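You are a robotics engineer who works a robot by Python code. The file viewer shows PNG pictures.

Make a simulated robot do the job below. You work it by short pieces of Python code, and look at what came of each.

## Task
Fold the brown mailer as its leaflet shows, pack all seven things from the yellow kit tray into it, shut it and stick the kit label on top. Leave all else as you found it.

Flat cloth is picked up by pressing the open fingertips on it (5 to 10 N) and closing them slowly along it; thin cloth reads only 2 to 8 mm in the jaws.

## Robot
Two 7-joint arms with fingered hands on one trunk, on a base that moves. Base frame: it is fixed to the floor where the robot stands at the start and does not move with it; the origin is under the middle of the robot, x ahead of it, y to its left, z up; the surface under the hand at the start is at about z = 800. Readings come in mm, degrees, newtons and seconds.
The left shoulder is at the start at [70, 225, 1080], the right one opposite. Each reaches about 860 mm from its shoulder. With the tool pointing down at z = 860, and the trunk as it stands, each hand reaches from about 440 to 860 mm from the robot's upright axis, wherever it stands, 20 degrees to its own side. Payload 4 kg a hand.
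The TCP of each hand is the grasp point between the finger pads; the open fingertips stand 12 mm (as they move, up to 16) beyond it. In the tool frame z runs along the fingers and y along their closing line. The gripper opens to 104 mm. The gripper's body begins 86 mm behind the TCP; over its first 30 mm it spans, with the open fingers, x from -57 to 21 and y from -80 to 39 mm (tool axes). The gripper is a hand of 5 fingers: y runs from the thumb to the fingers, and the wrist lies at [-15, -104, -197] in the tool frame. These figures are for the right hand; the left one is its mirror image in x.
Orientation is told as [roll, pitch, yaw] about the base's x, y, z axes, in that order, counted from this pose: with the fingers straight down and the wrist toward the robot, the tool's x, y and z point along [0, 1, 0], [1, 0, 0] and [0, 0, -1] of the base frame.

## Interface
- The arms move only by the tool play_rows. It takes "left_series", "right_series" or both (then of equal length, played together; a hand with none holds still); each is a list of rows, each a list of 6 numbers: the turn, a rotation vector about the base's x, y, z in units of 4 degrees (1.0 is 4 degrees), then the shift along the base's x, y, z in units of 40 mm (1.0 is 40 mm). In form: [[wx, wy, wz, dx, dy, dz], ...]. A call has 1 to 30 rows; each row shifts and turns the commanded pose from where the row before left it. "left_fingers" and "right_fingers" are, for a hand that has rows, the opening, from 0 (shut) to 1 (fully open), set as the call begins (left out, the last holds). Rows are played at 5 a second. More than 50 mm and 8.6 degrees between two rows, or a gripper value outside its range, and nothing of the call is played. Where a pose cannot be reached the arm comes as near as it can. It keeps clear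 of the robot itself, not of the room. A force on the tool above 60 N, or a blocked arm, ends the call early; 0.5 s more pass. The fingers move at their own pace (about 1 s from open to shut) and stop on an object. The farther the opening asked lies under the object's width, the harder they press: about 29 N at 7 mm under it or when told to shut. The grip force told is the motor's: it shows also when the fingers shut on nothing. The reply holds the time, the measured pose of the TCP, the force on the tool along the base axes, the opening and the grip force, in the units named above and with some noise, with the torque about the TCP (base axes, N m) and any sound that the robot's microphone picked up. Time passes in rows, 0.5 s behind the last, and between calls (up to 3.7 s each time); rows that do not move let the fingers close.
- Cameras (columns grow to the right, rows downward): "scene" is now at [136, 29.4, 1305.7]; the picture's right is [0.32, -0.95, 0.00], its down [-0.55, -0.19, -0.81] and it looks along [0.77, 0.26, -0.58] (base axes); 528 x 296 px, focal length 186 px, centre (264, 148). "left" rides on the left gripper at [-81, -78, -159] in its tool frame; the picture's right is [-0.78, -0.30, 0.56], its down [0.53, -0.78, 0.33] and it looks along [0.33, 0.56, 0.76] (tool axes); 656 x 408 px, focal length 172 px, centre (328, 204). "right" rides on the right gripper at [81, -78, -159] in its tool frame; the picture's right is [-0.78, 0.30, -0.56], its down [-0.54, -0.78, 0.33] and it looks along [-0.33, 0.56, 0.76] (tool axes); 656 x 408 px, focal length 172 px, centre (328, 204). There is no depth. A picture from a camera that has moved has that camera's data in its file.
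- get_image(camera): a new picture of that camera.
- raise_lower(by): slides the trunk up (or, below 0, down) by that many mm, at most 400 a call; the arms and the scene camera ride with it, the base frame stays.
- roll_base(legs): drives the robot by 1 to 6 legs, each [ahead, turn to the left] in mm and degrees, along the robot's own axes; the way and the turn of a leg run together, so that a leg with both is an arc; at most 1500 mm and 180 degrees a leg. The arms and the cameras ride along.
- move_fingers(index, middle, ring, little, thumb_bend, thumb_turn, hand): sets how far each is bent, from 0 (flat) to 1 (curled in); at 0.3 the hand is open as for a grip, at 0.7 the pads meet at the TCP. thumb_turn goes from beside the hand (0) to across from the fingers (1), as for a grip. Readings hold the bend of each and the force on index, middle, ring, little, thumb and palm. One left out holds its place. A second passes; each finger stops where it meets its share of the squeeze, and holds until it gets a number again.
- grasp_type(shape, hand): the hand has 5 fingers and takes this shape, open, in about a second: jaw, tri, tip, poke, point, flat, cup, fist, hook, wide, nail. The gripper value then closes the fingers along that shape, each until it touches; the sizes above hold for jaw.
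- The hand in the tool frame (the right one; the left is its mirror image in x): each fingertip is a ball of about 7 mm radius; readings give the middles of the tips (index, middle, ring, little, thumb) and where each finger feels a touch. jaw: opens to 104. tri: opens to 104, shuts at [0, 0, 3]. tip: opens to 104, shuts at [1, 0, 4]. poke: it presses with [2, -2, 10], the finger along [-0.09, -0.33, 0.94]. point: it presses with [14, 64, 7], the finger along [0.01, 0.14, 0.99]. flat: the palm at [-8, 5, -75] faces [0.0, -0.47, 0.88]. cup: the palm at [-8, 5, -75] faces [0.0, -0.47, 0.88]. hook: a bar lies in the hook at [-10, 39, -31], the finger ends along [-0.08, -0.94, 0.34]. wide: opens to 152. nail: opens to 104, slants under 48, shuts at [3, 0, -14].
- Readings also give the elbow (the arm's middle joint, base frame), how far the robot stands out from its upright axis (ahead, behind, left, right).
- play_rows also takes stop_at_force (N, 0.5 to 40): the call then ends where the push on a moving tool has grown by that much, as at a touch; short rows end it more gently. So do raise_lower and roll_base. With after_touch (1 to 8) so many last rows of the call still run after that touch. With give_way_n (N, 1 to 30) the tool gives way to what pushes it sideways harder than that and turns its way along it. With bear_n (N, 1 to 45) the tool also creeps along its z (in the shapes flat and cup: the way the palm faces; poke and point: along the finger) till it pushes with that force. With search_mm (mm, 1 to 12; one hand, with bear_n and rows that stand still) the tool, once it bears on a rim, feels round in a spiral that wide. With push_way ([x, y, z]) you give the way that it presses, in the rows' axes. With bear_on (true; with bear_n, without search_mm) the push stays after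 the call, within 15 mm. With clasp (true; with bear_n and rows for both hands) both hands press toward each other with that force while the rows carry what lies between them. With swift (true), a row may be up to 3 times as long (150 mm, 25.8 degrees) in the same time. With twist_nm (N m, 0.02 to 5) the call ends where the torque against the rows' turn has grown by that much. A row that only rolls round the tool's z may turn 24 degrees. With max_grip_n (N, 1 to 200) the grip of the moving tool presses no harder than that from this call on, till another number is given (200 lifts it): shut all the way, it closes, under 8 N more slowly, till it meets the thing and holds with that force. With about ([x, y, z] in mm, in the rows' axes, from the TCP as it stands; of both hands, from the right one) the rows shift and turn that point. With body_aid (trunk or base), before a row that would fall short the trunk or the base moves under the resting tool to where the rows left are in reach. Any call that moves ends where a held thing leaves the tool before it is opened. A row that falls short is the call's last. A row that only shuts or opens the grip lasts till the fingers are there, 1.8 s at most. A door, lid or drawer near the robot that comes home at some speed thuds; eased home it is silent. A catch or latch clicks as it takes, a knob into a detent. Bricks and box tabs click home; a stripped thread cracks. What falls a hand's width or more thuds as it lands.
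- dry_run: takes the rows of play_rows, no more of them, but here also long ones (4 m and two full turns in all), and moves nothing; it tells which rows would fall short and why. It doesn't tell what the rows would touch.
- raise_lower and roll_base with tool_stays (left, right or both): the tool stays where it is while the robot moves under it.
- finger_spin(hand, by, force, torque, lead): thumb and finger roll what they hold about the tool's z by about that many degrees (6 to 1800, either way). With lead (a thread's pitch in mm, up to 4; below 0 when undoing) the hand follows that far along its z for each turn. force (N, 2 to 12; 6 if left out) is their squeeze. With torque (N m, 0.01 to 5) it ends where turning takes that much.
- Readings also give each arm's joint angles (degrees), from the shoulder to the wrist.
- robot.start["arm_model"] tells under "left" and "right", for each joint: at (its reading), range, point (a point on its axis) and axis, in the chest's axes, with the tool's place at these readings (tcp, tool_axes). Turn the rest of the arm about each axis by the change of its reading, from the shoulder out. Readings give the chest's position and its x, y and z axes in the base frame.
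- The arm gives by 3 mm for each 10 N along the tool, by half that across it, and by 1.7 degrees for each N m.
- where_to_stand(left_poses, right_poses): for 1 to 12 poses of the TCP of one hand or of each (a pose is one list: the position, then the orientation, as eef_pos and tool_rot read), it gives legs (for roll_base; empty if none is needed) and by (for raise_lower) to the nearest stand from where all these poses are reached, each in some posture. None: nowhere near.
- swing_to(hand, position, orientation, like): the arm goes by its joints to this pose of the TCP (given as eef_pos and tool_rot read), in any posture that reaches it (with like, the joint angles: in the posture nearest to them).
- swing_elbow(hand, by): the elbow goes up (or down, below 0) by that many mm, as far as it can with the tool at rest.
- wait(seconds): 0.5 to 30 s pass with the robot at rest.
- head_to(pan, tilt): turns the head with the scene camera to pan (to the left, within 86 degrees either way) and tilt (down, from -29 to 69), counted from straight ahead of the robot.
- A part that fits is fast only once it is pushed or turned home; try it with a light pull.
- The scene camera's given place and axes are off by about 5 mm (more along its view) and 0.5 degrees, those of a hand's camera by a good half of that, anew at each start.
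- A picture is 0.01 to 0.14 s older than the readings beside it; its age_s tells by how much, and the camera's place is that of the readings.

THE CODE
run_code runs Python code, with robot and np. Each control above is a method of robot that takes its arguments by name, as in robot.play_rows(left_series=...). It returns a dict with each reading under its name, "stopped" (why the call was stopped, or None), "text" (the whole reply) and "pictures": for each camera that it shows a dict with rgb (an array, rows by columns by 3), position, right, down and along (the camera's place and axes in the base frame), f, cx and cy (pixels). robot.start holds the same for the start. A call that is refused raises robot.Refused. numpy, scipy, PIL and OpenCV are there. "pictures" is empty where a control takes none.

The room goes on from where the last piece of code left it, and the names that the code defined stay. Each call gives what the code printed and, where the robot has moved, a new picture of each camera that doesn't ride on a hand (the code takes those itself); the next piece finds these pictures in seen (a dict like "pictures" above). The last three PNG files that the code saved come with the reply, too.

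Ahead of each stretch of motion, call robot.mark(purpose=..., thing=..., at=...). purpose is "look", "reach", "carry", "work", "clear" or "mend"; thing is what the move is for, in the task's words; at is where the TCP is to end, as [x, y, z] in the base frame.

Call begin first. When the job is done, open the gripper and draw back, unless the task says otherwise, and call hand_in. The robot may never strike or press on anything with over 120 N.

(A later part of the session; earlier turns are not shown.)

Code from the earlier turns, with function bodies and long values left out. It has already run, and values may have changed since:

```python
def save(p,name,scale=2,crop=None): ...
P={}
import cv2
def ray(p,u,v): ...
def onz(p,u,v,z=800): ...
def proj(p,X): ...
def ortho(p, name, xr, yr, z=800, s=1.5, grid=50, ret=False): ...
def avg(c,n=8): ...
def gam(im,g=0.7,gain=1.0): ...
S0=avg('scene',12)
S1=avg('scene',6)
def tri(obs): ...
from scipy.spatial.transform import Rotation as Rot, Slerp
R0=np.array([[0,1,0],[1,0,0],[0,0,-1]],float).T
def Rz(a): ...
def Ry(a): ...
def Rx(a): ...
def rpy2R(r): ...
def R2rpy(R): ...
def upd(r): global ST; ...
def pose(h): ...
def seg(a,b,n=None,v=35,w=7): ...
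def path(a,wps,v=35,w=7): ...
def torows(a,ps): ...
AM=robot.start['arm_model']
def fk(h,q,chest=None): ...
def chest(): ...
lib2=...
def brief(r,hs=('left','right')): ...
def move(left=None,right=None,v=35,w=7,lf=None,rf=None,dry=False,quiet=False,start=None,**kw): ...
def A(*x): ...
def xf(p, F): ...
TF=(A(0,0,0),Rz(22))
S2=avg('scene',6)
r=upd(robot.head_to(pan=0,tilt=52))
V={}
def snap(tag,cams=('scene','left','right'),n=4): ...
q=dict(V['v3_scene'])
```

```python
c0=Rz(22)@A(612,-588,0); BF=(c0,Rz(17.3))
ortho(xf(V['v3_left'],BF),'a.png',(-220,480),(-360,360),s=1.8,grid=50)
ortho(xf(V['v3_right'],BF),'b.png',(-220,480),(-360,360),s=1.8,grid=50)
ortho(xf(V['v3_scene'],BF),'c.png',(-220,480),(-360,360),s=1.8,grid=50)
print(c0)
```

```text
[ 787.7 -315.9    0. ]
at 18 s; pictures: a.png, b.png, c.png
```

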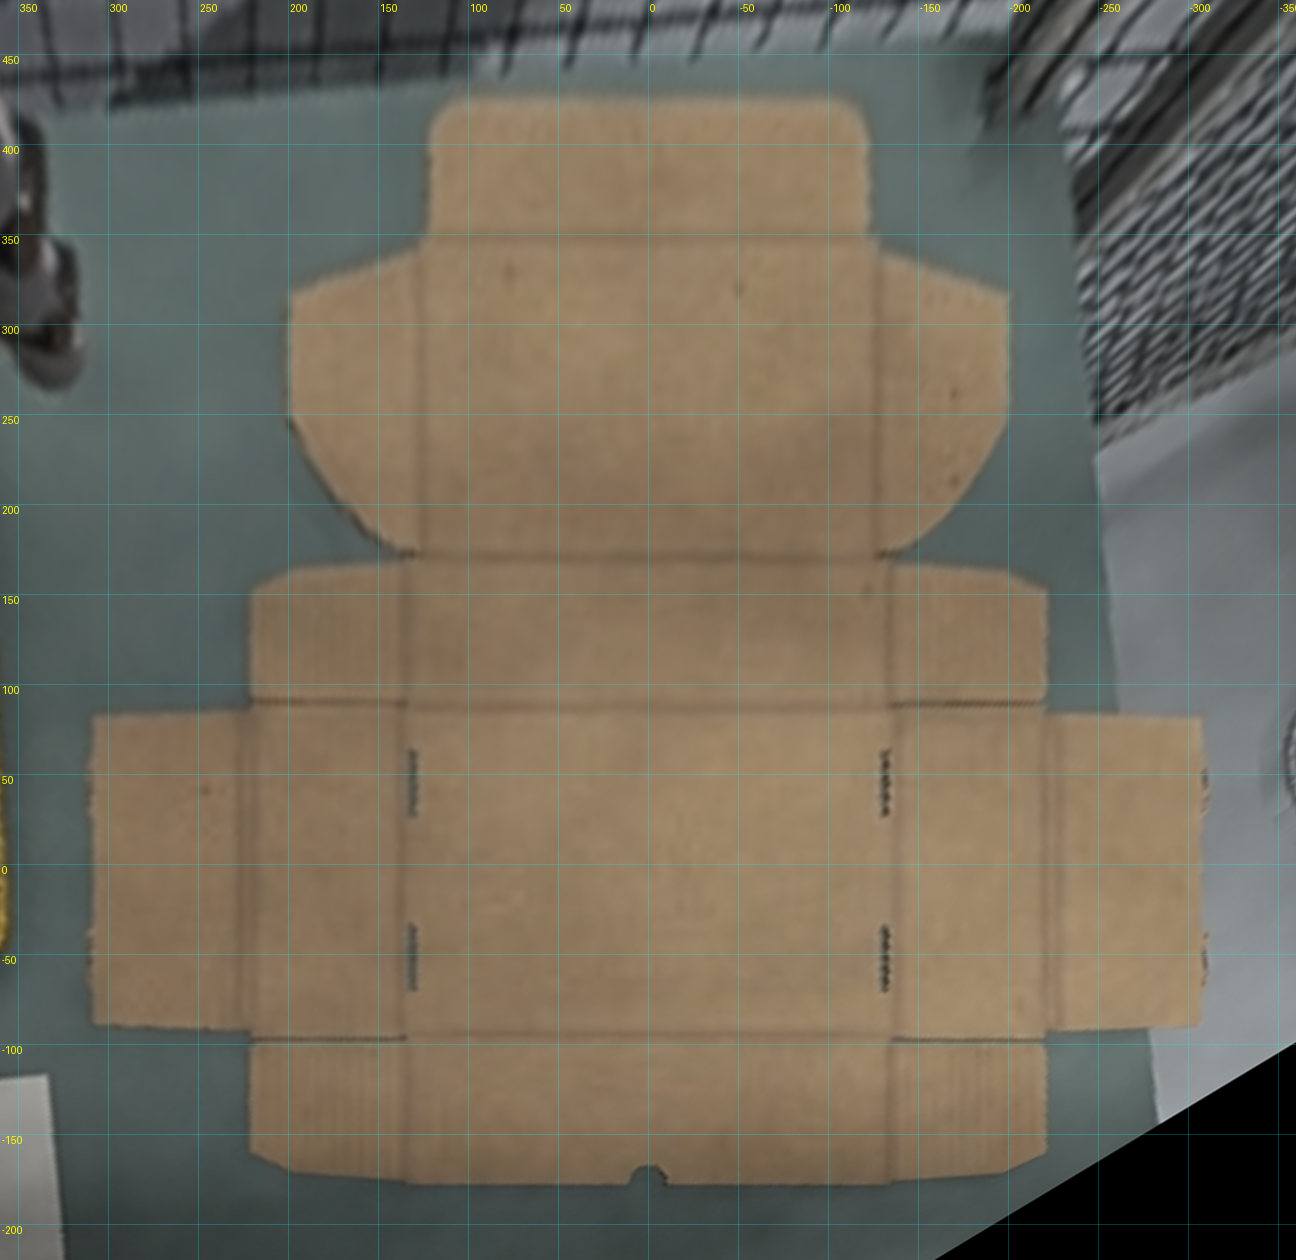

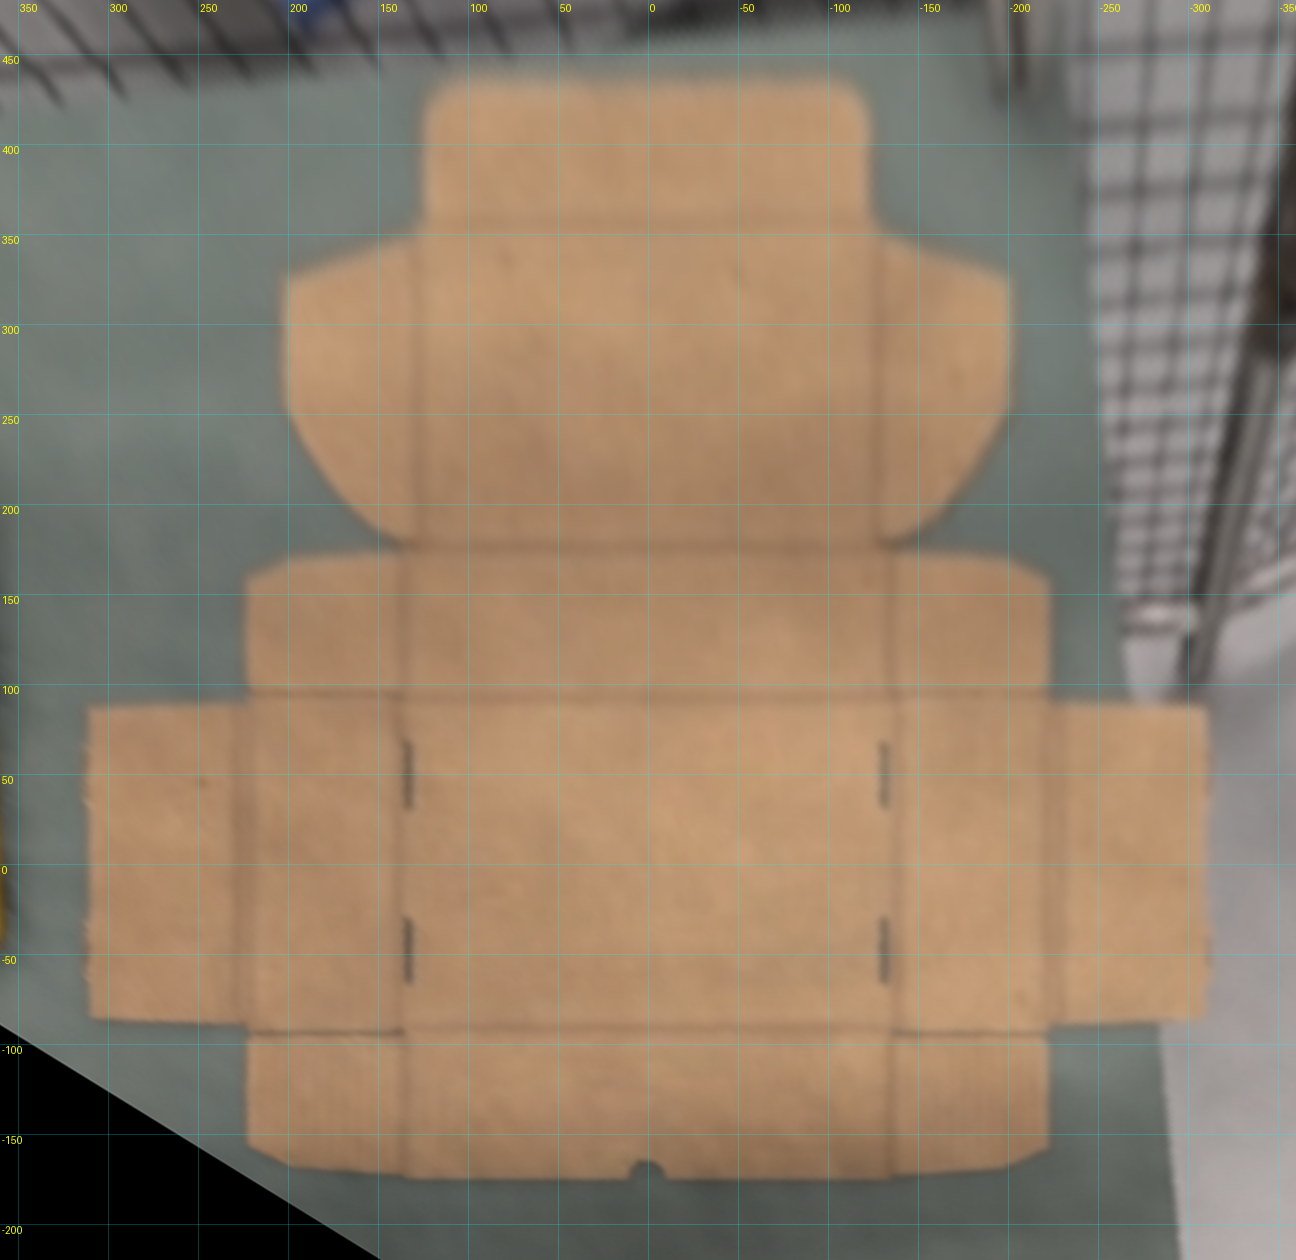

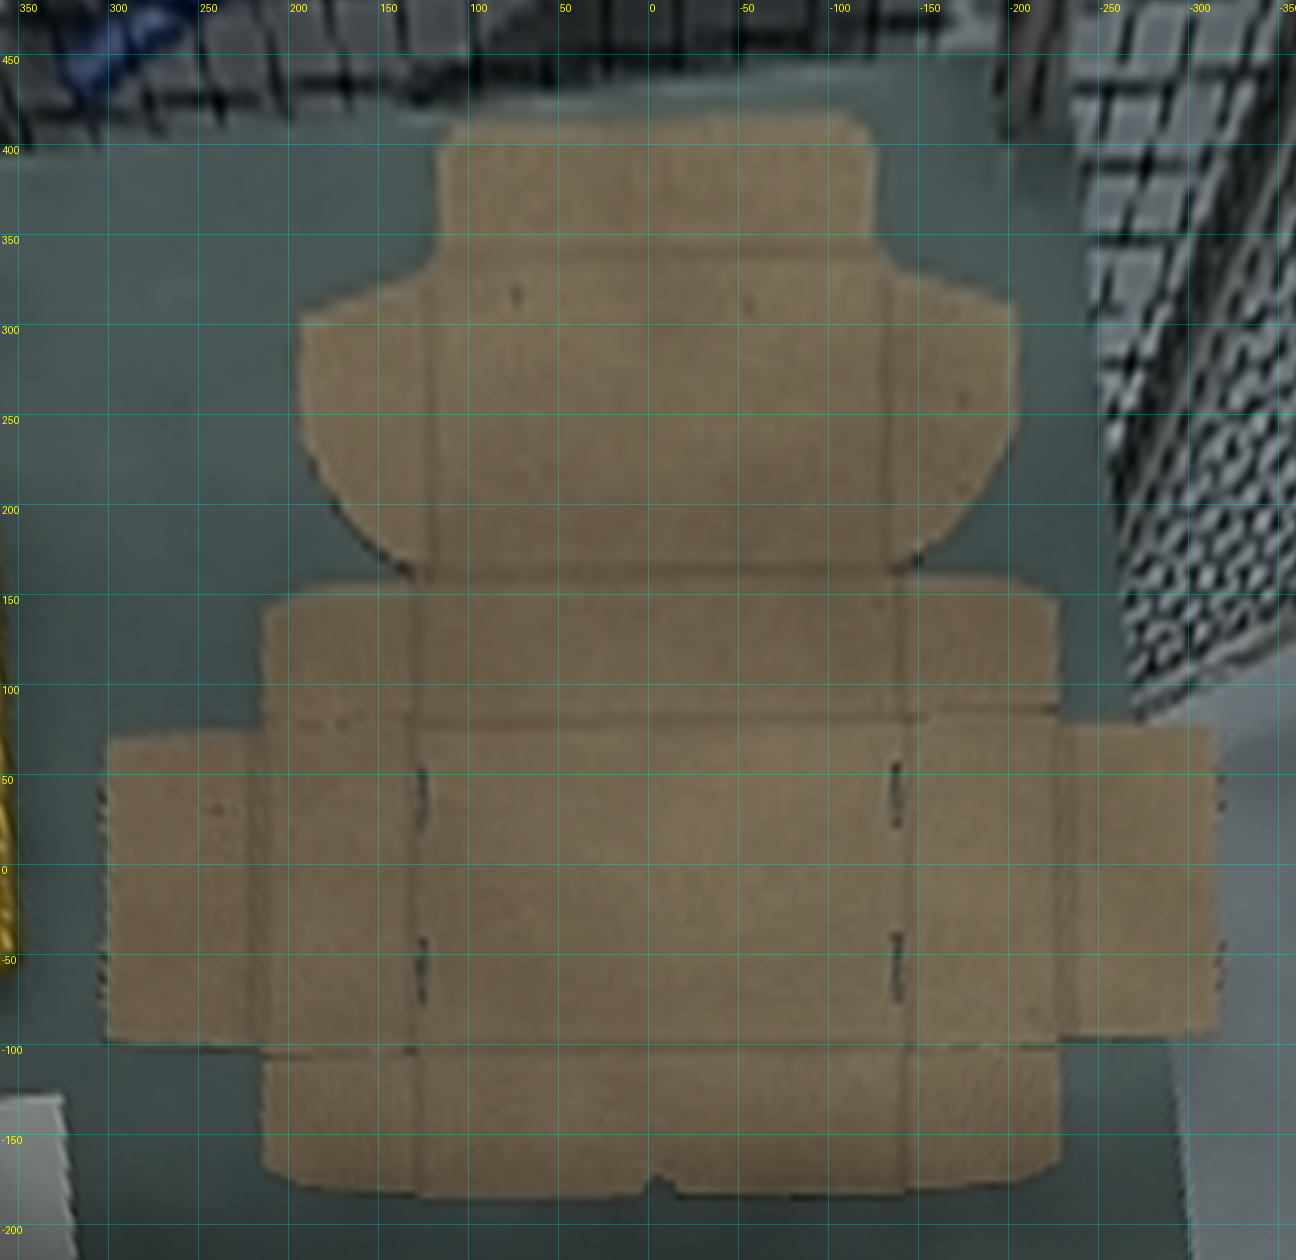

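```python
from scipy.optimize import least_squares
views={'L3':('left',V['v3_left']),'R3':('right',V['v3_right']),'S3':('scene',V['v3_scene']),'L1':('left',P['left1']),'R1':('right',P['right1']),'S2':('scene',S2),'S1':('scene',S1),'R0':('right',P['right']),'S0':('scene',S0)}
xr=(-260,500);yr=(-400,400);s=1.0
def feat(p):
    im=ortho(xf(p,BF),None,xr,yr,s=s,ret=True).astype(np.float32)
    g=(im[...,0])/max(1,np.median(im[400:520,300:500,0]))
    return im,cv2.GaussianBlur(g,(0,0),1.5)
O={k:feat(v[1]) for k,v in views.items()}
pts=[(45,131),(-52,131),(45,-131),(-52,-131),(-172,0),(-90,309),(83,309),(-90,-307),(83,-307),(-165,215),(-165,-215),(160,215),(160,-215),(316,200),(316,-200),(420,118),(420,-118),(172,140),(172,-140),(-95,222),(-95,-222),(86,222),(86,-222)]
obs=[]
ref=O['L3'][1]
for j,(x,y) in enumerate(pts):
    r0=int(xr[1]-x);c0_=int(yr[1]-y);hw=24
    T=ref[r0-hw:r0+hw,c0_-hw:c0_+hw]
    for k in views:
        m=32 if k.startswith('S') else 16
        W=O[k][1][r0-hw-m:r0+hw+m,c0_-hw-m:c0_+hw+m]
        res=cv2.matchTemplate(W,T,cv2.TM_CCOEFF_NORMED)
        _,mx,_,(a,b)=cv2.minMaxLoc(res)
        if mx<0.88 or min(a,b)==0 or max(a,b)==2*m: continue
        da=.5*(res[b,a-1]-res[b,a+1])/(res[b,a-1]-2*mx+res[b,a+1]); db=.5*(res[b-1,a]-res[b+1,a])/(res[b-1,a]-2*mx+res[b+1,a])
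        X=A(x-(b+db-m),y-(a+da-m),800)
        uv=proj(xf(views[k][1],BF),X)[0]
        obs.append((k,j,uv,mx))
print({k:sum(o[0]==k for o in obs) for k in views})
def corr(p,e):
    C=np.stack([p['right'],p['down'],p['along']],1)
    U,_,Vt=np.linalg.svd(C);C=U@Vt
    q=dict(p);q['position']=p['position']+C@e[3:6]
    C=C@Rot.from_rotvec(e[:3],degrees=True).as_matrix()
    q['right'],q['down'],q['along']=C.T
    return q
cams=['left','right','scene'];vk=list(views)
def unpack(z):
    E={c:z[6*i:6*i+6] for i,c in enumerate(cams)};o=18
    N={k:z[o+6*i:o+6*i+6] for i,k in enumerate(vk)};o+=6*len(vk)
    return E,N,z[o],z[o+1:].reshape(-1,2)
def resid(z):
    E,N,h,XY=unpack(z);out=[]
    Q={k:xf(corr(views[k][1],E[views[k][0]]+N[k]),BF) for k in vk}
    for k,j,uv,mx in obs: out+=list((proj(Q[k],np.r_[XY[j],h])[0]-uv)/0.3)
    for c in cams:
        sg=A(.5,.5,.5,5,5,8) if c=='scene' else A(.3,.3,.3,3,3,4); out+=list(E[c]/sg)
    for k in vk: out+=list(N[k]/A(.08,.08,.08,.6,.6,.6))
    return np.array(out)
z0=np.r_[np.zeros(18+6*len(vk)),800,np.array(pts,float).ravel()]
sol=least_squares(resid,z0,loss='soft_l1')
E,N,h,XY=unpack(sol.x)
np.set_printoptions(precision=2)
print(E,h);print(np.c_[pts,XY]);rr=resid(sol.x)[:2*len(obs)].reshape(-1,2)*.3
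print({k:np.round(np.median(np.abs(rr[[o[0]==k for o in obs]])),2) for k in vk if any(o[0]==k for o in obs)})
q=dict(V['v3_left']);save(q,'a.png',8,(270,160,400,310))
```

```text
{'L3': 23, 'R3': 21, 'S3': 22, 'L1': 15, 'R1': 15, 'S2': 14, 'S1': 5, 'R0': 8, 'S0': 7}
{'left': array([ 0.02,  0.1 , -0.03, -2.08,  0.19, -1.52]), 'right': array([-0.07, -0.14,  0.05, -0.75,  1.47, -0.39]), 'scene': array([ 0.53, -0.28,  0.58, -2.04,  1.03,  0.27])} 800.7149337677135
[[  45.    131.     45.77  131.73]
 [ -52.    131.    -52.33  131.92]
 [  45.   -131.     45.15 -131.39]
 [ -52.   -131.    -51.82 -131.4 ]
 [-172.      0.   -172.67    0.26]
 [ -90.    309.    -88.98  309.61]
 [  83.    309.     83.64  310.01]
 [ -90.   -307.    -89.59 -308.94]
 [  83.   -307.     83.2  -307.54]
 [-165.    215.   -165.56  215.48]
 [-165.   -215.   -165.16 -215.8 ]
 [ 160.    215.    160.33  216.2 ]
 [ 160.   -215.    161.08 -215.93]
 [ 316.    200.    316.95  200.99]
 [ 316.   -200.    317.97 -200.66]
 [ 420.    118.    421.14  118.22]
 [ 420.   -118.    421.9  -119.28]
 [ 172.    140.    173.27  141.6 ]
 [ 172.   -140.    173.24 -140.12]
 [ -95.    222.    -95.14  223.2 ]
 [ -95.   -222.    -94.83 -223.05]
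 [  86.    222.     86.81  223.05]
 [  86.   -222.     86.96 -222.97]]
{'L3': np.float64(0.06), 'R3': np.float64(0.06), 'S3': np.float64(0.08), 'L1': np.float64(0.08), 'R1': np.float64(0.14), 'S2': np.float64(0.06), 'S1': np.float64(0.05), 'R0': np.float64(0.07), 'S0': np.float64(0.07)}
at 18 s; pictures: a.png
```

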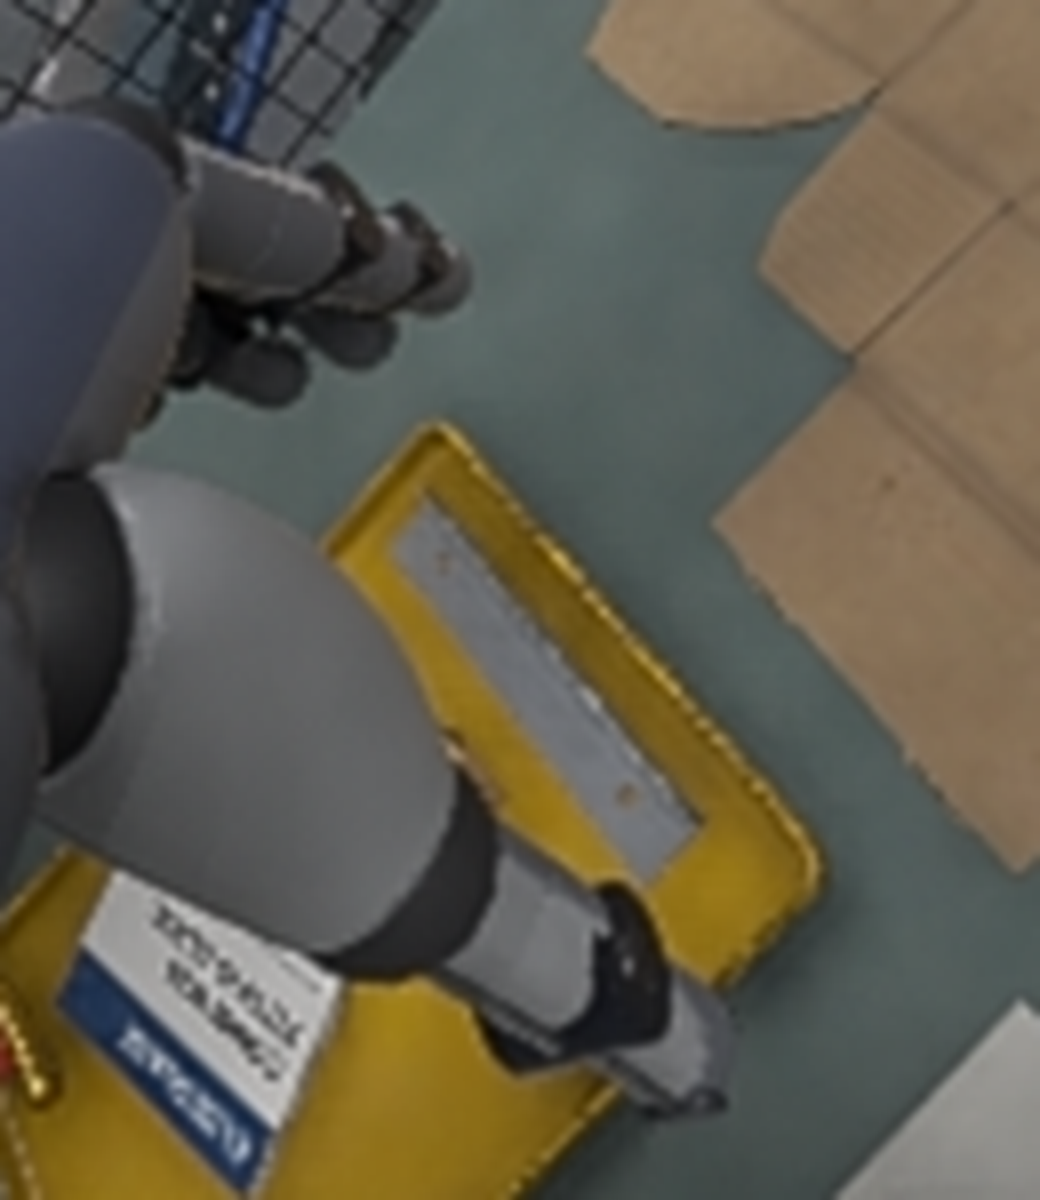

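```python
CE={c:E[c].copy() for c in cams}
def snap(tag,cams=('scene','left','right'),n=4):
    for c in cams:
        p=avg(c,n); raw=p; p=corr(p,CE[c]); p['raw']={k:v for k,v in raw.items() if k!='rgb'}
        p['st']={k:v for k,v in ST.items() if k not in('pictures','text')}; V[tag+'_'+c]=p
for c in cams: V['v3c_'+c]=corr(V['v3_'+c],CE[c])
V['v1c_left']=corr(P['left1'],CE['left']);V['v1c_right']=corr(P['right1'],CE['right'])
V['v0c_left']=corr(P['left'],CE['left']);V['v0c_right']=corr(P['right'],CE['right']);V['v0c_scene']=corr(S0,CE['scene']);V['v1c_scene']=corr(S2,CE['scene'])
TF=(A(0,0,800),Rz(22.5))
B0=(BF[0]+BF[1]@A(-3.3,0.2,0)+A(0,0,800),Rz(17.3))
print('blank centre in table frame',TF[1].T@(B0[0]-TF[0]))
ortho(xf(V['v3c_right'],TF),'a.png',(250,1150),(-1100,-200),z=0,s=1.3,grid=50)
ortho(xf(V['v3c_left'],TF),'b.png',(250,1150),(-1100,-200),z=0,s=1.3,grid=50)
T=lambda k:xf(V[k],TF)
print('leaflet top right',tri([(T('v3c_scene'),393/3,503/3),(T('v1c_left'),988/2,103/2),(T('v1c_right'),422/2,203/2),(T('v3c_left'),750/2,632/2)]))
print('post foot',onz(T('v3c_scene'),902/3,305/3,0), 'post2',tri([(T('v3c_scene'),975/3,447/3),(T('v3c_right'),600/2,428/2)]))
```

```text
blank centre in table frame [ 603.58 -592.82    0.  ]
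leaflet top right (array([ 477.61, -248.78,  261.85]), [array([ 0.7, -0.6]), array([0.8, 0.2]), array([0.8, 0.8]), array([-1.1,  1.7])])
post foot [1017.37 -839.72    0.  ] post2 (array([ 752.65, -922.94, -105.07]), [array([0. , 0.1]), array([ 0. , -0.1])])
at 18 s; pictures: a.png, b.png
```

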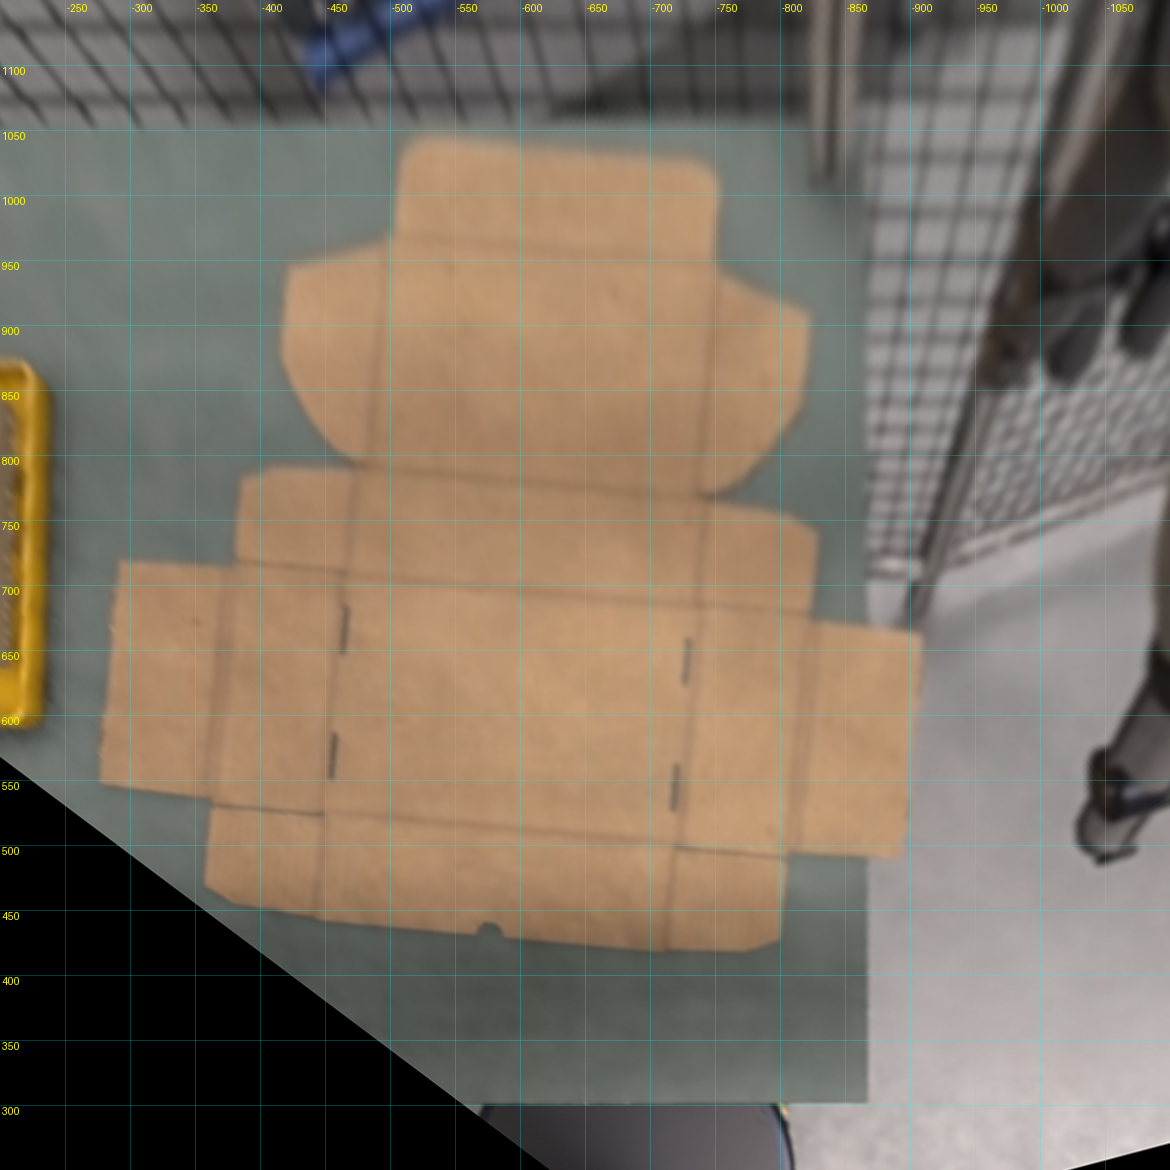

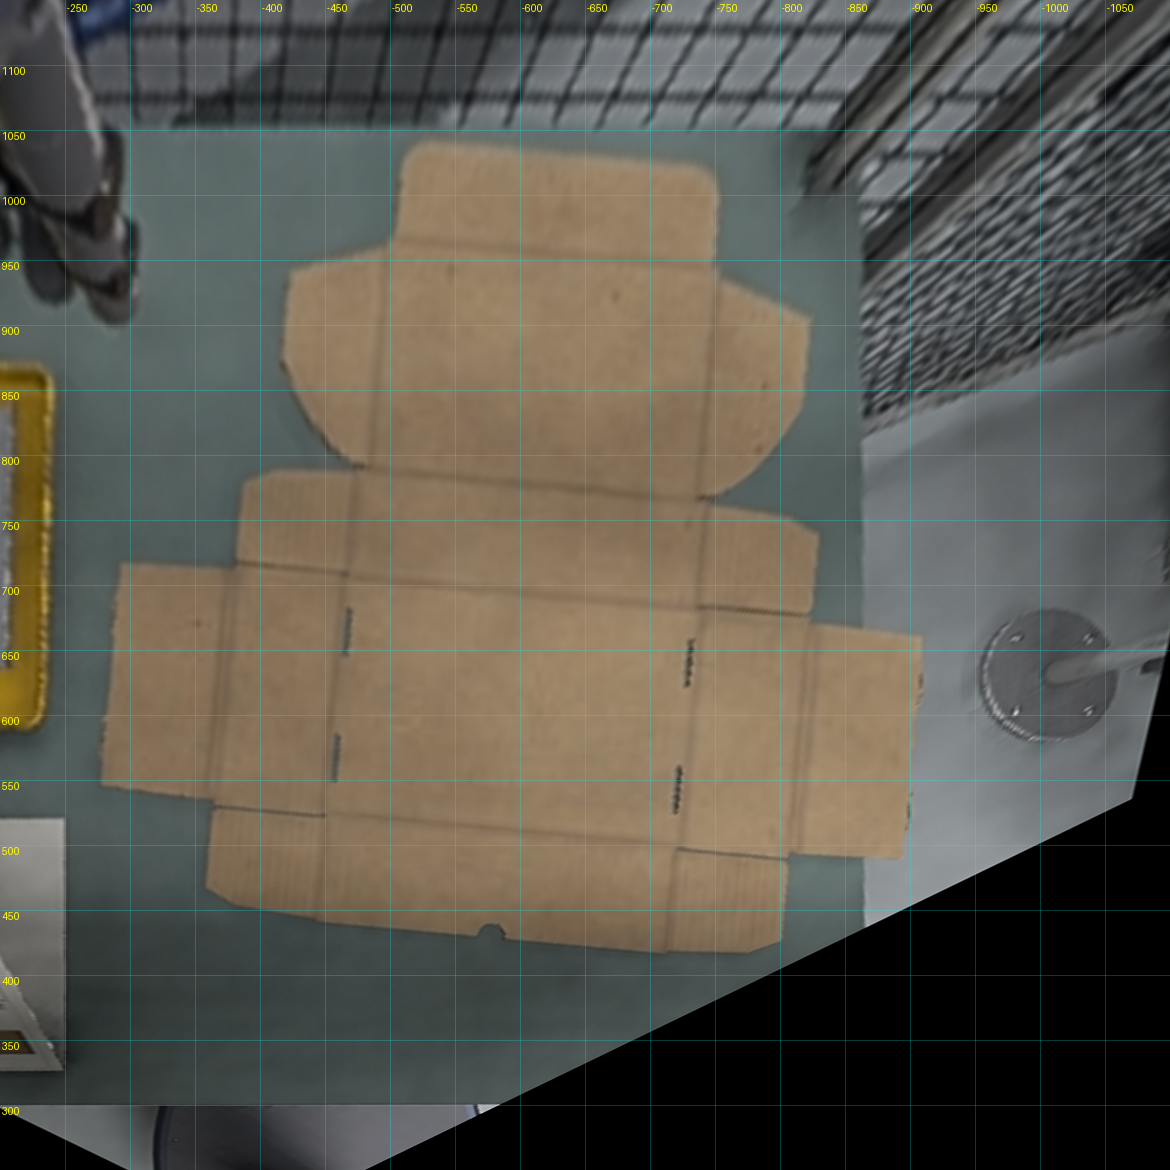

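```python
lib3=r'''
def PF(F,xyz,yaw=0,pitch=0,roll=0,off=None):
    R=F[1]@Rz(yaw)@Ry(pitch)@Rx(roll)@R0
    p=F[0]+F[1]@np.asarray(xyz,float)
    if off is not None: p=p-R@np.asarray(off,float)
    return (p,R)
def inF(F,p): return F[1].T@(np.asarray(p,float)-F[0])
def rod(a,th):
    K=np.array([[0,-a[2],a[1]],[a[2],0,-a[0]],[-a[1],a[0],0]]);return np.eye(3)+np.sin(th)*K+(1-np.cos(th))*K@K
_M={h:(np.array(AM[h]['point'],float),np.array([np.array(x)/np.linalg.norm(x) for x in AM[h]['axis']]),np.array(AM[h]['at']),np.array(AM[h]['tcp']),np.array(AM[h]['tool_axes']).T,np.array(AM[h]['range'])) for h in AM}
def fk2(h,q,ch):
    pts,ax,at,tcp,Rt,_=_M[h];R=ch[1].copy();t=ch[0].copy();P=[];Ax=[]
    for i in range(7):
        P.append(R@pts[i]+t);Ax.append(R@ax[i]);Ri=rod(ax[i],np.radians(q[i]-at[i]))
        t=t+R@(pts[i]-Ri@pts[i]);R=R@Ri
    return R@tcp+t,R@Rt,np.array(P),np.array(Ax)
def ik(h,ps,q0,ch=None,it=60):
    ch=ch or chest();q=np.array(q0,float);rg=_M[h][5]
    for k in range(it):
        p,R,Pj,Ax=fk2(h,q,ch)
        e=np.r_[ps[0]-p,200*Rot.from_matrix(ps[1]@R.T).as_rotvec()]
        if np.linalg.norm(e)<0.3: break
        J=np.r_[np.cross(Ax,p-Pj).T,200*Ax.T]
        n=np.linalg.norm(e); e=e*min(1,60/n)
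        free=np.ones(7)
        for _ in range(3):
            Jf=J*free; dq=np.degrees(Jf.T@np.linalg.solve(Jf@Jf.T+100*np.eye(6),e))
            bad=((q+dq<rg[:,0]+3)&(dq<0))|((q+dq>rg[:,1]-3)&(dq>0))
            if not bad.any(): break
            free[bad]=0
        q=np.clip(q+dq,rg[:,0]+3,rg[:,1]-3)
    p,R,Pj,Ax=fk2(h,q,ch)
    return q,np.linalg.norm(np.r_[ps[0]-p,200*Rot.from_matrix(ps[1]@R.T).as_rotvec()]),Pj
def sim(h,wps,q0=None,start=None,ch=None,F=None,show=True):
    q=np.array(q0 if q0 is not None else ST[h+'_joint angles'],float);a=start or pose(h)
    for b in wps:
        mx=0
        for s in path(a,[b[:2]],v=30,w=6):
            q,e,Pj=ik(h,s,q,ch);mx=max(mx,e)
        a=b[:2]
        if show: print(h,'err %.0f/%.0f'%(e,mx),'q',np.round(q),'elb',np.round(inF(F or TF,Pj[3])),'wr',np.round(inF(F or TF,Pj[5])))
    return q
'''
exec(lib3)
B1=(TF[0]+TF[1]@A(510,-756,0),TF[1])
print('robot in TF',inF(TF,chest()[0]))
sim('left',[PF(B0,(-15,70,120),-75),PF(B0,(-15,70,10),-75),PF(B1,(-15,70,10),-75)])
print()
sim('right',[PF(B1,(-200,-128,100),0,-20),PF(B1,(-160,-128,0),0,-20),PF(B1,(-50,-128,60),0,0)])
print()
for dz in (0,-100):
  ch=(chest()[0]+A(0,0,dz),chest()[1])
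  for yw in (90,70,50):
    print(dz,yw)
    def page(a,yw=yw):
        # lid pinch, wall angle a
        c=A(90+115*np.cos(np.radians(a)),-135,115*np.sin(np.radians(a)))
        R=B1[1]@Ry(-a)@Rz(yw)@Ry(-90)@Rz(180)@R0
        return (B1[0]+B1[1]@c,R)
    sim('right',[PF(B1,(100,-300,150),yw,-60),(page(0)[0],B1[1]@Rz(yw)@Ry(-90)@R0)],ch=ch)
```

```text
robot in TF [  65.15 -547.73  450.6 ]
left err 84/84 q [-62. 139.  34. 112. 139.  -8. -53.] elb [ 410. -146.  555.] wr [ 534. -350.  356.]
left err 159/159 q [-62. 139.  26. 115. 160.  -1. -79.] elb [ 409. -144.  553.] wr [ 509. -325.  321.]
left err 243/243 q [-62. 139.  32. 129. 160.   8. -70.] elb [ 410. -146.  555.] wr [ 447. -369.  341.]

right err 28/57 q [  66.  100. -142.  137.  -70.  -47.  130.] elb [   33. -1099.   455.] wr [ 138. -925.  220.]
right err 0/0 q [  62.   74. -143.  125.  -53.  -65.  130.] elb [  168. -1098.   387.] wr [ 184. -899.  150.]
right err 0/0 q [  96.   70. -140.  125.   14.  -43.   91.] elb [  209. -1095.   449.] wr [ 355. -899.  257.]

0 90
right err 99/99 q [  59.   45.  -63.   15.  159. -108. -115.] elb [  305. -1020.   331.] wr [  517. -1219.   223.]
right err 174/174 q [  41.   16.   33.   15.   90.  -99. -111.] elb [ 322. -902.  226.] wr [  535. -1040.    47.]
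0 70
right err 54/54 q [  53.   44.  -41.   11.  151. -104. -113.] elb [  299. -1016.   314.] wr [  490. -1229.   194.]
right err 136/136 q [  41.   16.   41.   11.   90.  -93. -113.] elb [ 321. -903.  225.] wr [  522. -1032.    27.]
0 50
right err 11/11 q [  44.   44.  -20.   17.  144.  -94. -111.] elb [  274. -1017.   288.] wr [  468. -1227.   165.]
right err 104/104 q [  38.   10.   62.   17.   79.  -89. -119.] elb [ 312. -871.  203.] wr [  504. -1004.    -1.]
-100 90
right err 86/86 q [  60.   54.  -54.   32.  159. -105. -101.] elb [  273. -1052.   255.] wr [  523. -1227.   199.]
right err 142/142 q [  41.   11.   45.   32.   86. -105.  -95.] elb [ 329. -874.  119.] wr [  558. -1048.     0.]
-100 70
right err 33/33 q [  56.   46.  -23.   19.  137. -107.  -99.] elb [  295. -1030.   237.] wr [  510. -1245.   174.]
right err 94/94 q [  44.   14.   47.   19.   88. -100. -110.] elb [ 333. -891.  131.] wr [  553. -1043.   -29.]
-100 50
right err 0/0 q [ 40.  53. -21.  39. 151. -85. -97.] elb [  234. -1050.   206.] wr [  478. -1236.   158.]
right err 53/53 q [  44.   16.   40.   10.  103.  -94. -125.] elb [ 332. -901.  135.] wr [  543. -1025.   -56.]
at 18 s; pictures: none, as the robot has not moved
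```

```python
I0=(np.zeros(3),np.eye(3))
for h in ('left','right'):
    p,R,Pj,Ax=fk2(h,np.zeros(7),I0);print(h,p,'\n',R,'\n',np.c_[Pj,Ax])
import scipy;print(scipy.__version__)
```

```text
left [  34.65  209.94 -860.29] 
 [[-0.   0.8 -0.6]
 [ 1.   0.   0. ]
 [ 0.  -0.6 -0.8]] 
 [[  69.9   154.8     0.1     0.     -1.     -0.  ]
 [  69.91  224.8     0.1     1.      0.      0.  ]
 [  69.92  224.89  -98.93   -0.     -0.      1.  ]
 [  89.85  224.91 -329.92    0.     -1.     -0.  ]
 [  69.82  224.93 -429.14   -0.     -0.      1.  ]
 [  69.87  224.95 -639.91   -0.     -1.     -0.  ]
 [  69.96  224.94 -694.95   -0.      0.      1.  ]]
right [  34.87 -210.08 -860.35] 
 [[-0.   0.8 -0.6]
 [ 1.   0.   0. ]
 [ 0.  -0.6 -0.8]] 
 [[  69.9  -155.2     0.      0.     -1.     -0.  ]
 [  69.91 -225.2    -0.01   -1.      0.     -0.  ]
 [  69.97 -225.22  -98.97    0.      0.     -1.  ]
 [  89.99 -225.16 -329.94    0.     -1.     -0.  ]
 [  70.02 -225.09 -429.17    0.      0.     -1.  ]
 [  70.05 -225.07 -639.97    0.     -1.     -0.  ]
 [  70.07 -225.08 -694.95    0.      0.     -1.  ]]
1.16.1
at 18 s; pictures: none, as the robot has not moved
```

```python
lib4=r'''
import warnings; warnings.filterwarnings('ignore')
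_Z={h:fk2(h,np.zeros(7),(np.zeros(3),np.eye(3))) for h in ('left','right')}
def wrap(a): return (a+180)%360-180
def aik(h,ps,ch=None,step=5):
    ch=ch or chest(); s=1 if h=='left' else -1; rg=_M[h][5]
    p=ch[1].T@(ps[0]-ch[0]);R=ch[1].T@ps[1]
    p0,Rt0,Pj,_=_Z[h];S=Pj[1];Rw=R@Rt0.T;W=p-Rw@(p0-Pj[5])
    d=W-S;L=np.linalg.norm(d)
    qs=np.arange(8,144.01,0.25);Ls=np.hypot(20-20*np.cos(np.radians(qs))+310*np.sin(np.radians(qs)),-330-20*np.sin(np.radians(qs))-310*np.cos(np.radians(qs)))
    if L>Ls.max() or L<Ls.min(): return [],L
    q4=qs[np.argmin(abs(Ls-L))]
    w0=A(20,0,-330)+Ry(-q4)@A(-20,0,-310)
    Ra=Rot.align_vectors([d/L],[w0/np.linalg.norm(w0)])[0]
    psi=np.arange(0,360,step)
    Rs=Rot.from_rotvec(np.outer(psi,d/L),degrees=True)*Ra
    e=Rs.as_euler('YXZ',degrees=True)
    Rr=(Rs*Rot.from_matrix(Ry(-q4))).inv()*Rot.from_matrix(Rw)
    f=Rr.as_euler('ZYZ',degrees=True);El=Rs.apply(A(20,0,-330))+S
    out=[]
    for i in range(len(psi)):
        for a in (e[i],A(e[i,0]+180,180-e[i,1],e[i,2]+180)):
            for b in (f[i],A(f[i,0]+180,-f[i,1],f[i,2]+180)):
                q=wrap(A(-a[0],s*a[1],s*a[2],q4,s*b[0],-b[1],s*b[2]))
                m=np.minimum(q-rg[:,0],rg[:,1]-q);m[3]=99
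                if m.min()>0: out.append((m.min(),q,ch[1]@El[i]+ch[0],ch[1]@W+ch[0]))
    return out,L
def feas(h,ps,ch=None,F=None,k=3):
    o,L=aik(h,ps,ch);F=F or TF
    if not o: print('  none, L=%.0f'%L);return
    print('  L=%.0f n=%d wrist'%(L,len(o)),np.round(inF(F,o[0][3])))
    for sg in (-1,1):
        oo=[x for x in o if np.sign(x[1][5])==sg]
        if oo:
            b=max(oo,key=lambda x:x[0]);print('     margin %.0f'%b[0],np.round(b[1]),'elb',np.round(inF(F,b[2])))
'''
exec(lib4)
feas('left',pose('left'));print(ST['left_joint angles'])
for yw in (-90,-60,-30,0):
    print('L yaw',yw)
    feas('left',PF(B0,(-15,70,10),yw));feas('left',PF(B1,(-15,70,10),yw))
print('R front');feas('right',PF(B1,(-160,-128,0),0,-20));feas('right',PF(B1,(-50,-128,60),0,0))
```

```text
L=324 n=54 wrist [ 456. -251.  547.]
     margin 43 [102.  79. -84. 126.  83. -72.  35.] elb [264. -19. 470.]
     margin 28 [ -17.  110.   28.  126.  -90.   54. -144.] elb [238. -30. 562.]
[-28.1, 105.6, 41.3, 126.5, 87.3, -60.0, 36.4]
L yaw -90
  L=531 n=66 wrist [ 619. -419.  207.]
     margin 55 [ 62.  32. -89.  76. 103. -48. -61.] elb [ 427. -200.  314.]
     margin 53 [ 62.  32. -89.  76. -77.  48. 119.] elb [ 427. -200.  314.]
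  L=497 n=61 wrist [ 510. -582.  207.]
     margin 38 [ 58.  15. -91.  86.  69. -42. -16.] elb [ 435. -288.  279.]
     margin 28 [  30.    6.  -51.   86. -132.   69.  144.] elb [ 332. -329.  171.]
L yaw -60
  L=484 n=60 wrist [ 565. -421.  207.]
     margin 60 [ 55.  37. -83.  89.  67. -39.  -8.] elb [ 399. -172.  293.]
     margin 27 [  22.   15.  -26.   89. -137.   72.  145.] elb [ 298. -269.  158.]
  L=464 n=54 wrist [ 456. -588.  207.]
     margin 39 [ 52.  16. -88.  94.  33. -52.  33.] elb [ 415. -283.  250.]
     margin 19 [  66.   14. -106.   94. -145.   43. -130.] elb [ 455. -296.  314.]
L yaw -30
  L=452 n=55 wrist [ 518. -449.  207.]
     margin 59 [ 51.  36. -83.  98.  31. -49.  45.] elb [ 392. -175.  279.]
     margin 15 [  60.   36.  -95.   98. -149.   45. -126.] elb [ 413. -176.  312.]
  L=457 n=51 wrist [ 412. -621.  207.]
     margin 34 [ 49.  11. -89.  96.  15. -71.  68.] elb [ 405. -311.  234.]
     margin 15 [  85.   -3. -131.   96. -149.   54.  -69.] elb [ 478. -394.  409.]
L yaw 0
  L=447 n=49 wrist [ 492. -497.  207.]
     margin 47 [  63.   29. -100.   99.   22.  -68.   90.] elb [ 431. -211.  311.]
     margin 14 [  85.   20. -130.   99. -150.   57.  -66.] elb [ 477. -261.  409.]
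  L=480 n=55 wrist [ 391. -671.  207.]
     margin 25 [ 53.   2. -96.  90.  16. -90. 100.] elb [ 418. -365.  251.]
     margin 19 [  73.   -4. -118.   90. -144.   80.  -60.] elb [ 461. -402.  345.]
R front
  L=332 n=63 wrist [ 184. -899.  150.]
     margin 52 [  1.  79. -74. 125. -54. -52. 120.] elb [   90. -1098.   369.]
     margin 38 [  1.  79. -74. 125. 126.  52. -60.] elb [   90. -1098.   369.]
  L=332 n=59 wrist [ 356. -899.  257.]
     margin 66 [ 32.  75. -67. 125.  24. -49.  65.] elb [  144. -1097.   368.]
     margin 12 [ -10.   50.  -11.  125. -152.   64. -150.] elb [   74. -1027.   237.]
at 18 s; pictures: none, as the robot has not moved
```

```python
S1c=corr(S1,CE['scene'])
print('leg foot',onz(xf(S1c,TF),722/3,597/3,-800),onz(T('v3c_scene'),914/3,790/3,-800),onz(T('v1c_scene'),243,208,-800))
def chT(u,w,z,yaw=0): return (TF[0]+TF[1]@A(u,w,z),TF[1]@Rz(yaw))
B1=(TF[0]+TF[1]@A(450,-760,0),TF[1])
def page(F,a,yw=90,dn=0,r=138,y=-138):
    c=A(90+r*np.cos(np.radians(a)),y,r*np.sin(np.radians(a)))
    R=F[1]@Ry(-a)@Rz(yw)@Ry(-90+dn)@Rz(180)@R0
    return (F[0]+F[1]@c,R)
for z in (400,350,300):
    ch=chT(25,-735,z);print('shoulder z',z)
    for yw,dn in ((90,0),(80,10),(75,15)):
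        print(' yw',yw,dn)
        for a in (0,60,120): feas('right',page(B1,a,yw,dn),ch)
```

```text
leg foot [ 347.39 -821.01 -800.  ] [ 337.82 -829.5  -800.  ] [ 347.64 -835.38 -800.  ]
shoulder z 400
 yw 90 0
  none, L=654
  L=500 n=91 wrist [  511. -1095.   159.]
     margin 59 [ 20.  36. -19.  85. 102. -49.  47.] elb [  205. -1149.   152.]
     margin 40 [  17.   27.   -7.   85.  -90.   59. -132.] elb [  203. -1106.   123.]
  L=473 n=71 wrist [  388. -1095.    54.]
     margin 38 [ -6.  15.   9.  92. 125. -66. -34.] elb [   82. -1047.    81.]
     margin 65 [  6.  51. -39.  92.   8.  50. 102.] elb [  131. -1210.   187.]
 yw 80 10
  L=608 n=104 wrist [  633. -1069.   137.]
     margin 52 [ 55.  30. -66.  44. 111. -63.  93.] elb [  342. -1109.   239.]
     margin 55 [ 64.  32. -89.  44. -48.  56. -92.] elb [  356. -1116.   270.]
  L=462 n=79 wrist [  468. -1069.   149.]
     margin 65 [ 14.  42. -26.  95.  97. -27.  62.] elb [  175. -1174.   161.]
     margin 55 [  11.   35.  -17.   95.  -91.   34. -117.] elb [  167. -1145.   136.]
  L=491 n=70 wrist [  375. -1069.    12.]
     margin 39 [  41.   55.  -97.   87. -125.  -74. -105.] elb [  228. -1218.   241.]
     margin 59 [ -2.  38. -27.  87.   4.  56. 108.] elb [  104. -1158.   135.]
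 yw 75 15
  L=589 n=105 wrist [  621. -1052.   152.]
     margin 57 [ 56.  34. -70.  54. 105. -57. 107.] elb [  335. -1128.   246.]
     margin 58 [ 64.  35. -88.  54. -60.  50. -76.] elb [  348. -1133.   276.]
  L=445 n=76 wrist [  449. -1052.   146.]
     margin 76 [ 24.  53. -48.  99.  82.  -5.  91.] elb [  193. -1215.   213.]
     margin 67 [ 20.  50. -41.  99. -97.   9. -93.] elb [  184. -1206.   197.]
  L=497 n=68 wrist [  368. -1052.    -6.]
     margin 39 [  33.   52.  -89.   86. -125.  -76. -103.] elb [  216. -1207.   216.]
     margin 56 [ -2.  36. -29.  86.  10.  59. 106.] elb [  104. -1147.   128.]
shoulder z 350
 yw 90 0
  L=633 n=106 wrist [  663. -1095.   104.]
     margin 36 [ 62.  24. -70.  25. 126. -79.  74.] elb [  373. -1076.   213.]
     margin 41 [  69.   24. -102.   25.  -23.   74. -111.] elb [  382. -1077.   236.]
  L=477 n=85 wrist [  511. -1095.   159.]
     margin 62 [ 23.  41. -22.  91. 102. -47.  55.] elb [  212. -1172.   124.]
     margin 49 [  20.   31.   -9.   91.  -89.   58. -123.] elb [  210. -1128.    90.]
  L=438 n=67 wrist [  388. -1095.    54.]
     margin 38 [ -7.  19.   8. 101. 126. -60. -27.] elb [   79. -1069.    38.]
     margin 71 [  7.  58. -39. 101.  15.  44. 101.] elb [  133. -1233.   167.]
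 yw 80 10
  L=588 n=105 wrist [  633. -1069.   137.]
     margin 51 [ 57.  35. -65.  54. 109. -64. 101.] elb [  337. -1133.   206.]
     margin 58 [ 68.  37. -89.  54. -51.  56. -84.] elb [  351. -1142.   246.]
  L=437 n=76 wrist [  468. -1069.   149.]
     margin 71 [ 21.  50. -33. 101.  93. -22.  76.] elb [  190. -1208.   152.]
     margin 68 [  18.   47.  -28.  101.  -90.   26. -104.] elb [  185. -1196.   136.]
  L=452 n=68 wrist [  375. -1069.    12.]
     margin 42 [  46.   61.  -98.   98. -122.  -69. -107.] elb [  222. -1238.   223.]
     margin 65 [  0.  48. -33.  98.  17.  50. 101.] elb [  113. -1196.   119.]
 yw 75 15
  L=570 n=107 wrist [  621. -1052.   152.]
     margin 56 [ 62.  38. -75.  62. 108. -57. 113.] elb [  336. -1150.   227.]
     margin 60 [ 65.  39. -82.  62. -67.  55. -68.] elb [  341. -1152.   239.]
  L=419 n=72 wrist [  449. -1052.   146.]
     margin 70 [ 15.  47. -27. 106.  70. -22.  98.] elb [  173. -1194.   129.]
     margin 54 [  13.   43.  -22.  106. -110.   26.  -85.] elb [  168. -1180.   114.]
  L=458 n=65 wrist [  368. -1052.    -6.]
     margin 41 [  36.   58.  -88.   96. -123.  -70. -105.] elb [  209. -1229.   195.]
     margin 63 [ -2.  42. -30.  96.  17.  52. 103.] elb [  102. -1175.    99.]
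shoulder z 300
 yw 90 0
  L=616 n=106 wrist [  663. -1095.   104.]
     margin 38 [ 64.  31. -69.  40. 124. -77.  84.] elb [  362. -1112.   178.]
     margin 44 [  75.   31. -103.   40.  -25.   70. -104.] elb [  376. -1115.   222.]
  L=460 n=86 wrist [  511. -1095.   159.]
     margin 65 [ 26.  43. -20.  96.  99. -50.  64.] elb [  221. -1180.    87.]
     margin 57 [  24.   36.  -11.   96.  -88.   58. -115.] elb [  222. -1151.    61.]
  L=406 n=57 wrist [  388. -1095.    54.]
     margin 42 [ -5.  19.  10. 109. 122. -57. -17.] elb [   85. -1072.   -11.]
     margin 73 [ 17.  67. -50. 109.  30.  42.  93.] elb [  150. -1259.   168.]
 yw 80 10
  L=572 n=105 wrist [  633. -1069.   137.]
     margin 51 [ 63.  39. -70.  61. 112. -64. 107.] elb [  338. -1153.   186.]
     margin 57 [ 73.  40. -89.  61. -53.  58. -77.] elb [  348. -1158.   222.]
  L=417 n=84 wrist [  468. -1069.   149.]
     margin 76 [ 28.  56. -37. 106.  88. -22.  90.] elb [  200. -1227.   135.]
     margin 79 [ 45.  64. -61. 106. -82.  10. -93.] elb [  217. -1248.   192.]
  L=416 n=61 wrist [  375. -1069.    12.]
     margin 45 [  52.   66. -100.  106. -119.  -64. -108.] elb [  214. -1253.   203.]
     margin 69 [  6.  57. -39. 106.  31.  46.  93.] elb [  129. -1230.   112.]
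 yw 75 15
  L=554 n=102 wrist [  621. -1052.   152.]
     margin 53 [ 66.  41. -75.  68. 107. -60. 119.] elb [  335. -1164.   199.]
     margin 59 [ 73.  42. -88.  68. -63.  55. -64.] elb [  342. -1167.   226.]
  L=397 n=74 wrist [  449. -1052.   146.]
     margin 68 [ 16.  45. -20. 111.  65. -32. 104.] elb [  179. -1188.    75.]
     margin 49 [  14.   41.  -16.  111. -115.   35.  -79.] elb [  176. -1172.    60.]
  L=420 n=61 wrist [  368. -1052.    -6.]
     margin 46 [  49.   63.  -99.  106. -116.  -69. -109.] elb [  219. -1245.   187.]
     margin 67 [  2.  52. -36. 106.  32.  48.  93.] elb [  118. -1212.    87.]
at 18 s; pictures: none, as the robot has not moved
```

```python
from scipy.optimize import fsolve
def roll_end(s,legs):
    x,y,th=s
    for d,t in legs:
        a=np.radians(th);b=np.radians(t)
        if abs(b)<1e-6: x+=d*np.cos(a);y+=d*np.sin(a)
        else: x+=d/b*(np.sin(a+b)-np.sin(a));y-=d/b*(np.cos(a+b)-np.cos(a))
        th+=t
    return A(x,y,th)
def rob():
    x,y,th=ST['robot x, y, heading'];p=inF(TF,[x,y,0]);return A(p[0],p[1],th-22.5)
s0=rob();tg=A(33,-730,0);t1=55
d=fsolve(lambda d:(roll_end(s0,[(d[0],t1),(d[1],tg[2]-s0[2]-t1)])-tg)[:2],[-300,200])
legs=[[float(d[0]),t1],[float(d[1]),float(tg[2]-s0[2]-t1)]];print(s0,legs,roll_end(s0,legs[:1]))
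```

```text
[  67.46 -546.08   -5.3 ] [[3426.432911518941, 55], [-3510.4427828334074, -49.7]] [3119.48  699.43   49.7 ]
at 18 s; pictures: none, as the robot has not moved
```

```python
dd=tg[:2]-s0[:2];hd=np.degrees(np.arctan2(-dd[1],-dd[0]))
legs=[[0,float(hd-s0[2])],[-float(np.linalg.norm(dd)),0],[0,float(-hd)]];print(legs,roll_end(s0,legs))
robot.mark(purpose='reach',thing='brown mailer',at=[float(x) for x in TF[0]+TF[1]@A(493,-443,350)])
r=upd(robot.roll_base(legs=legs));brief(r);print(rob())
snap('v4')
def show(tag,crop=None,sc=3,cams=('scene','left','right')):
    for c in cams:
        q=dict(V[tag+'_'+c])
        if c=='scene': q['rgb']=gam(q['rgb'],0.8,1.2);save(q,'s.png',sc,crop)
        else: save(q,c[0]+'.png',2)
show('v4')
```

```text
[[0, 84.68830560477001], [-187.11696754019357, 0], [0, -79.38830560477001]] [  33. -730.    0.]
t 26.8 stopped: None
left pos [626.6, -226.6, 1152.5] rot [-0.1, -0.3, 6.9] F [0.3, 0.1, -0.3] T [-0.02, 0.01, 0.01] open 103.7 grip 0.0 ff [0.0, 0.0, 0.0, 0.0, 0.0, 0.0] elb [227.8, -114.5, 1334.9]
right pos [841.4, -762.7, 1153.0] rot [0.1, 0.1, 36.5] F [-0.3, 0.0, -0.2] T [0.01, -0.02, 0.0] open 103.6 grip 0.0 ff [0.1, 0.0, 0.0, 0.1, 0.0, 0.0] elb [664.1, -1100.3, 1222.3]
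[  29.81 -730.52   -0.9 ]
at 27 s; pictures: scene, s.png, l.png, r.png
```

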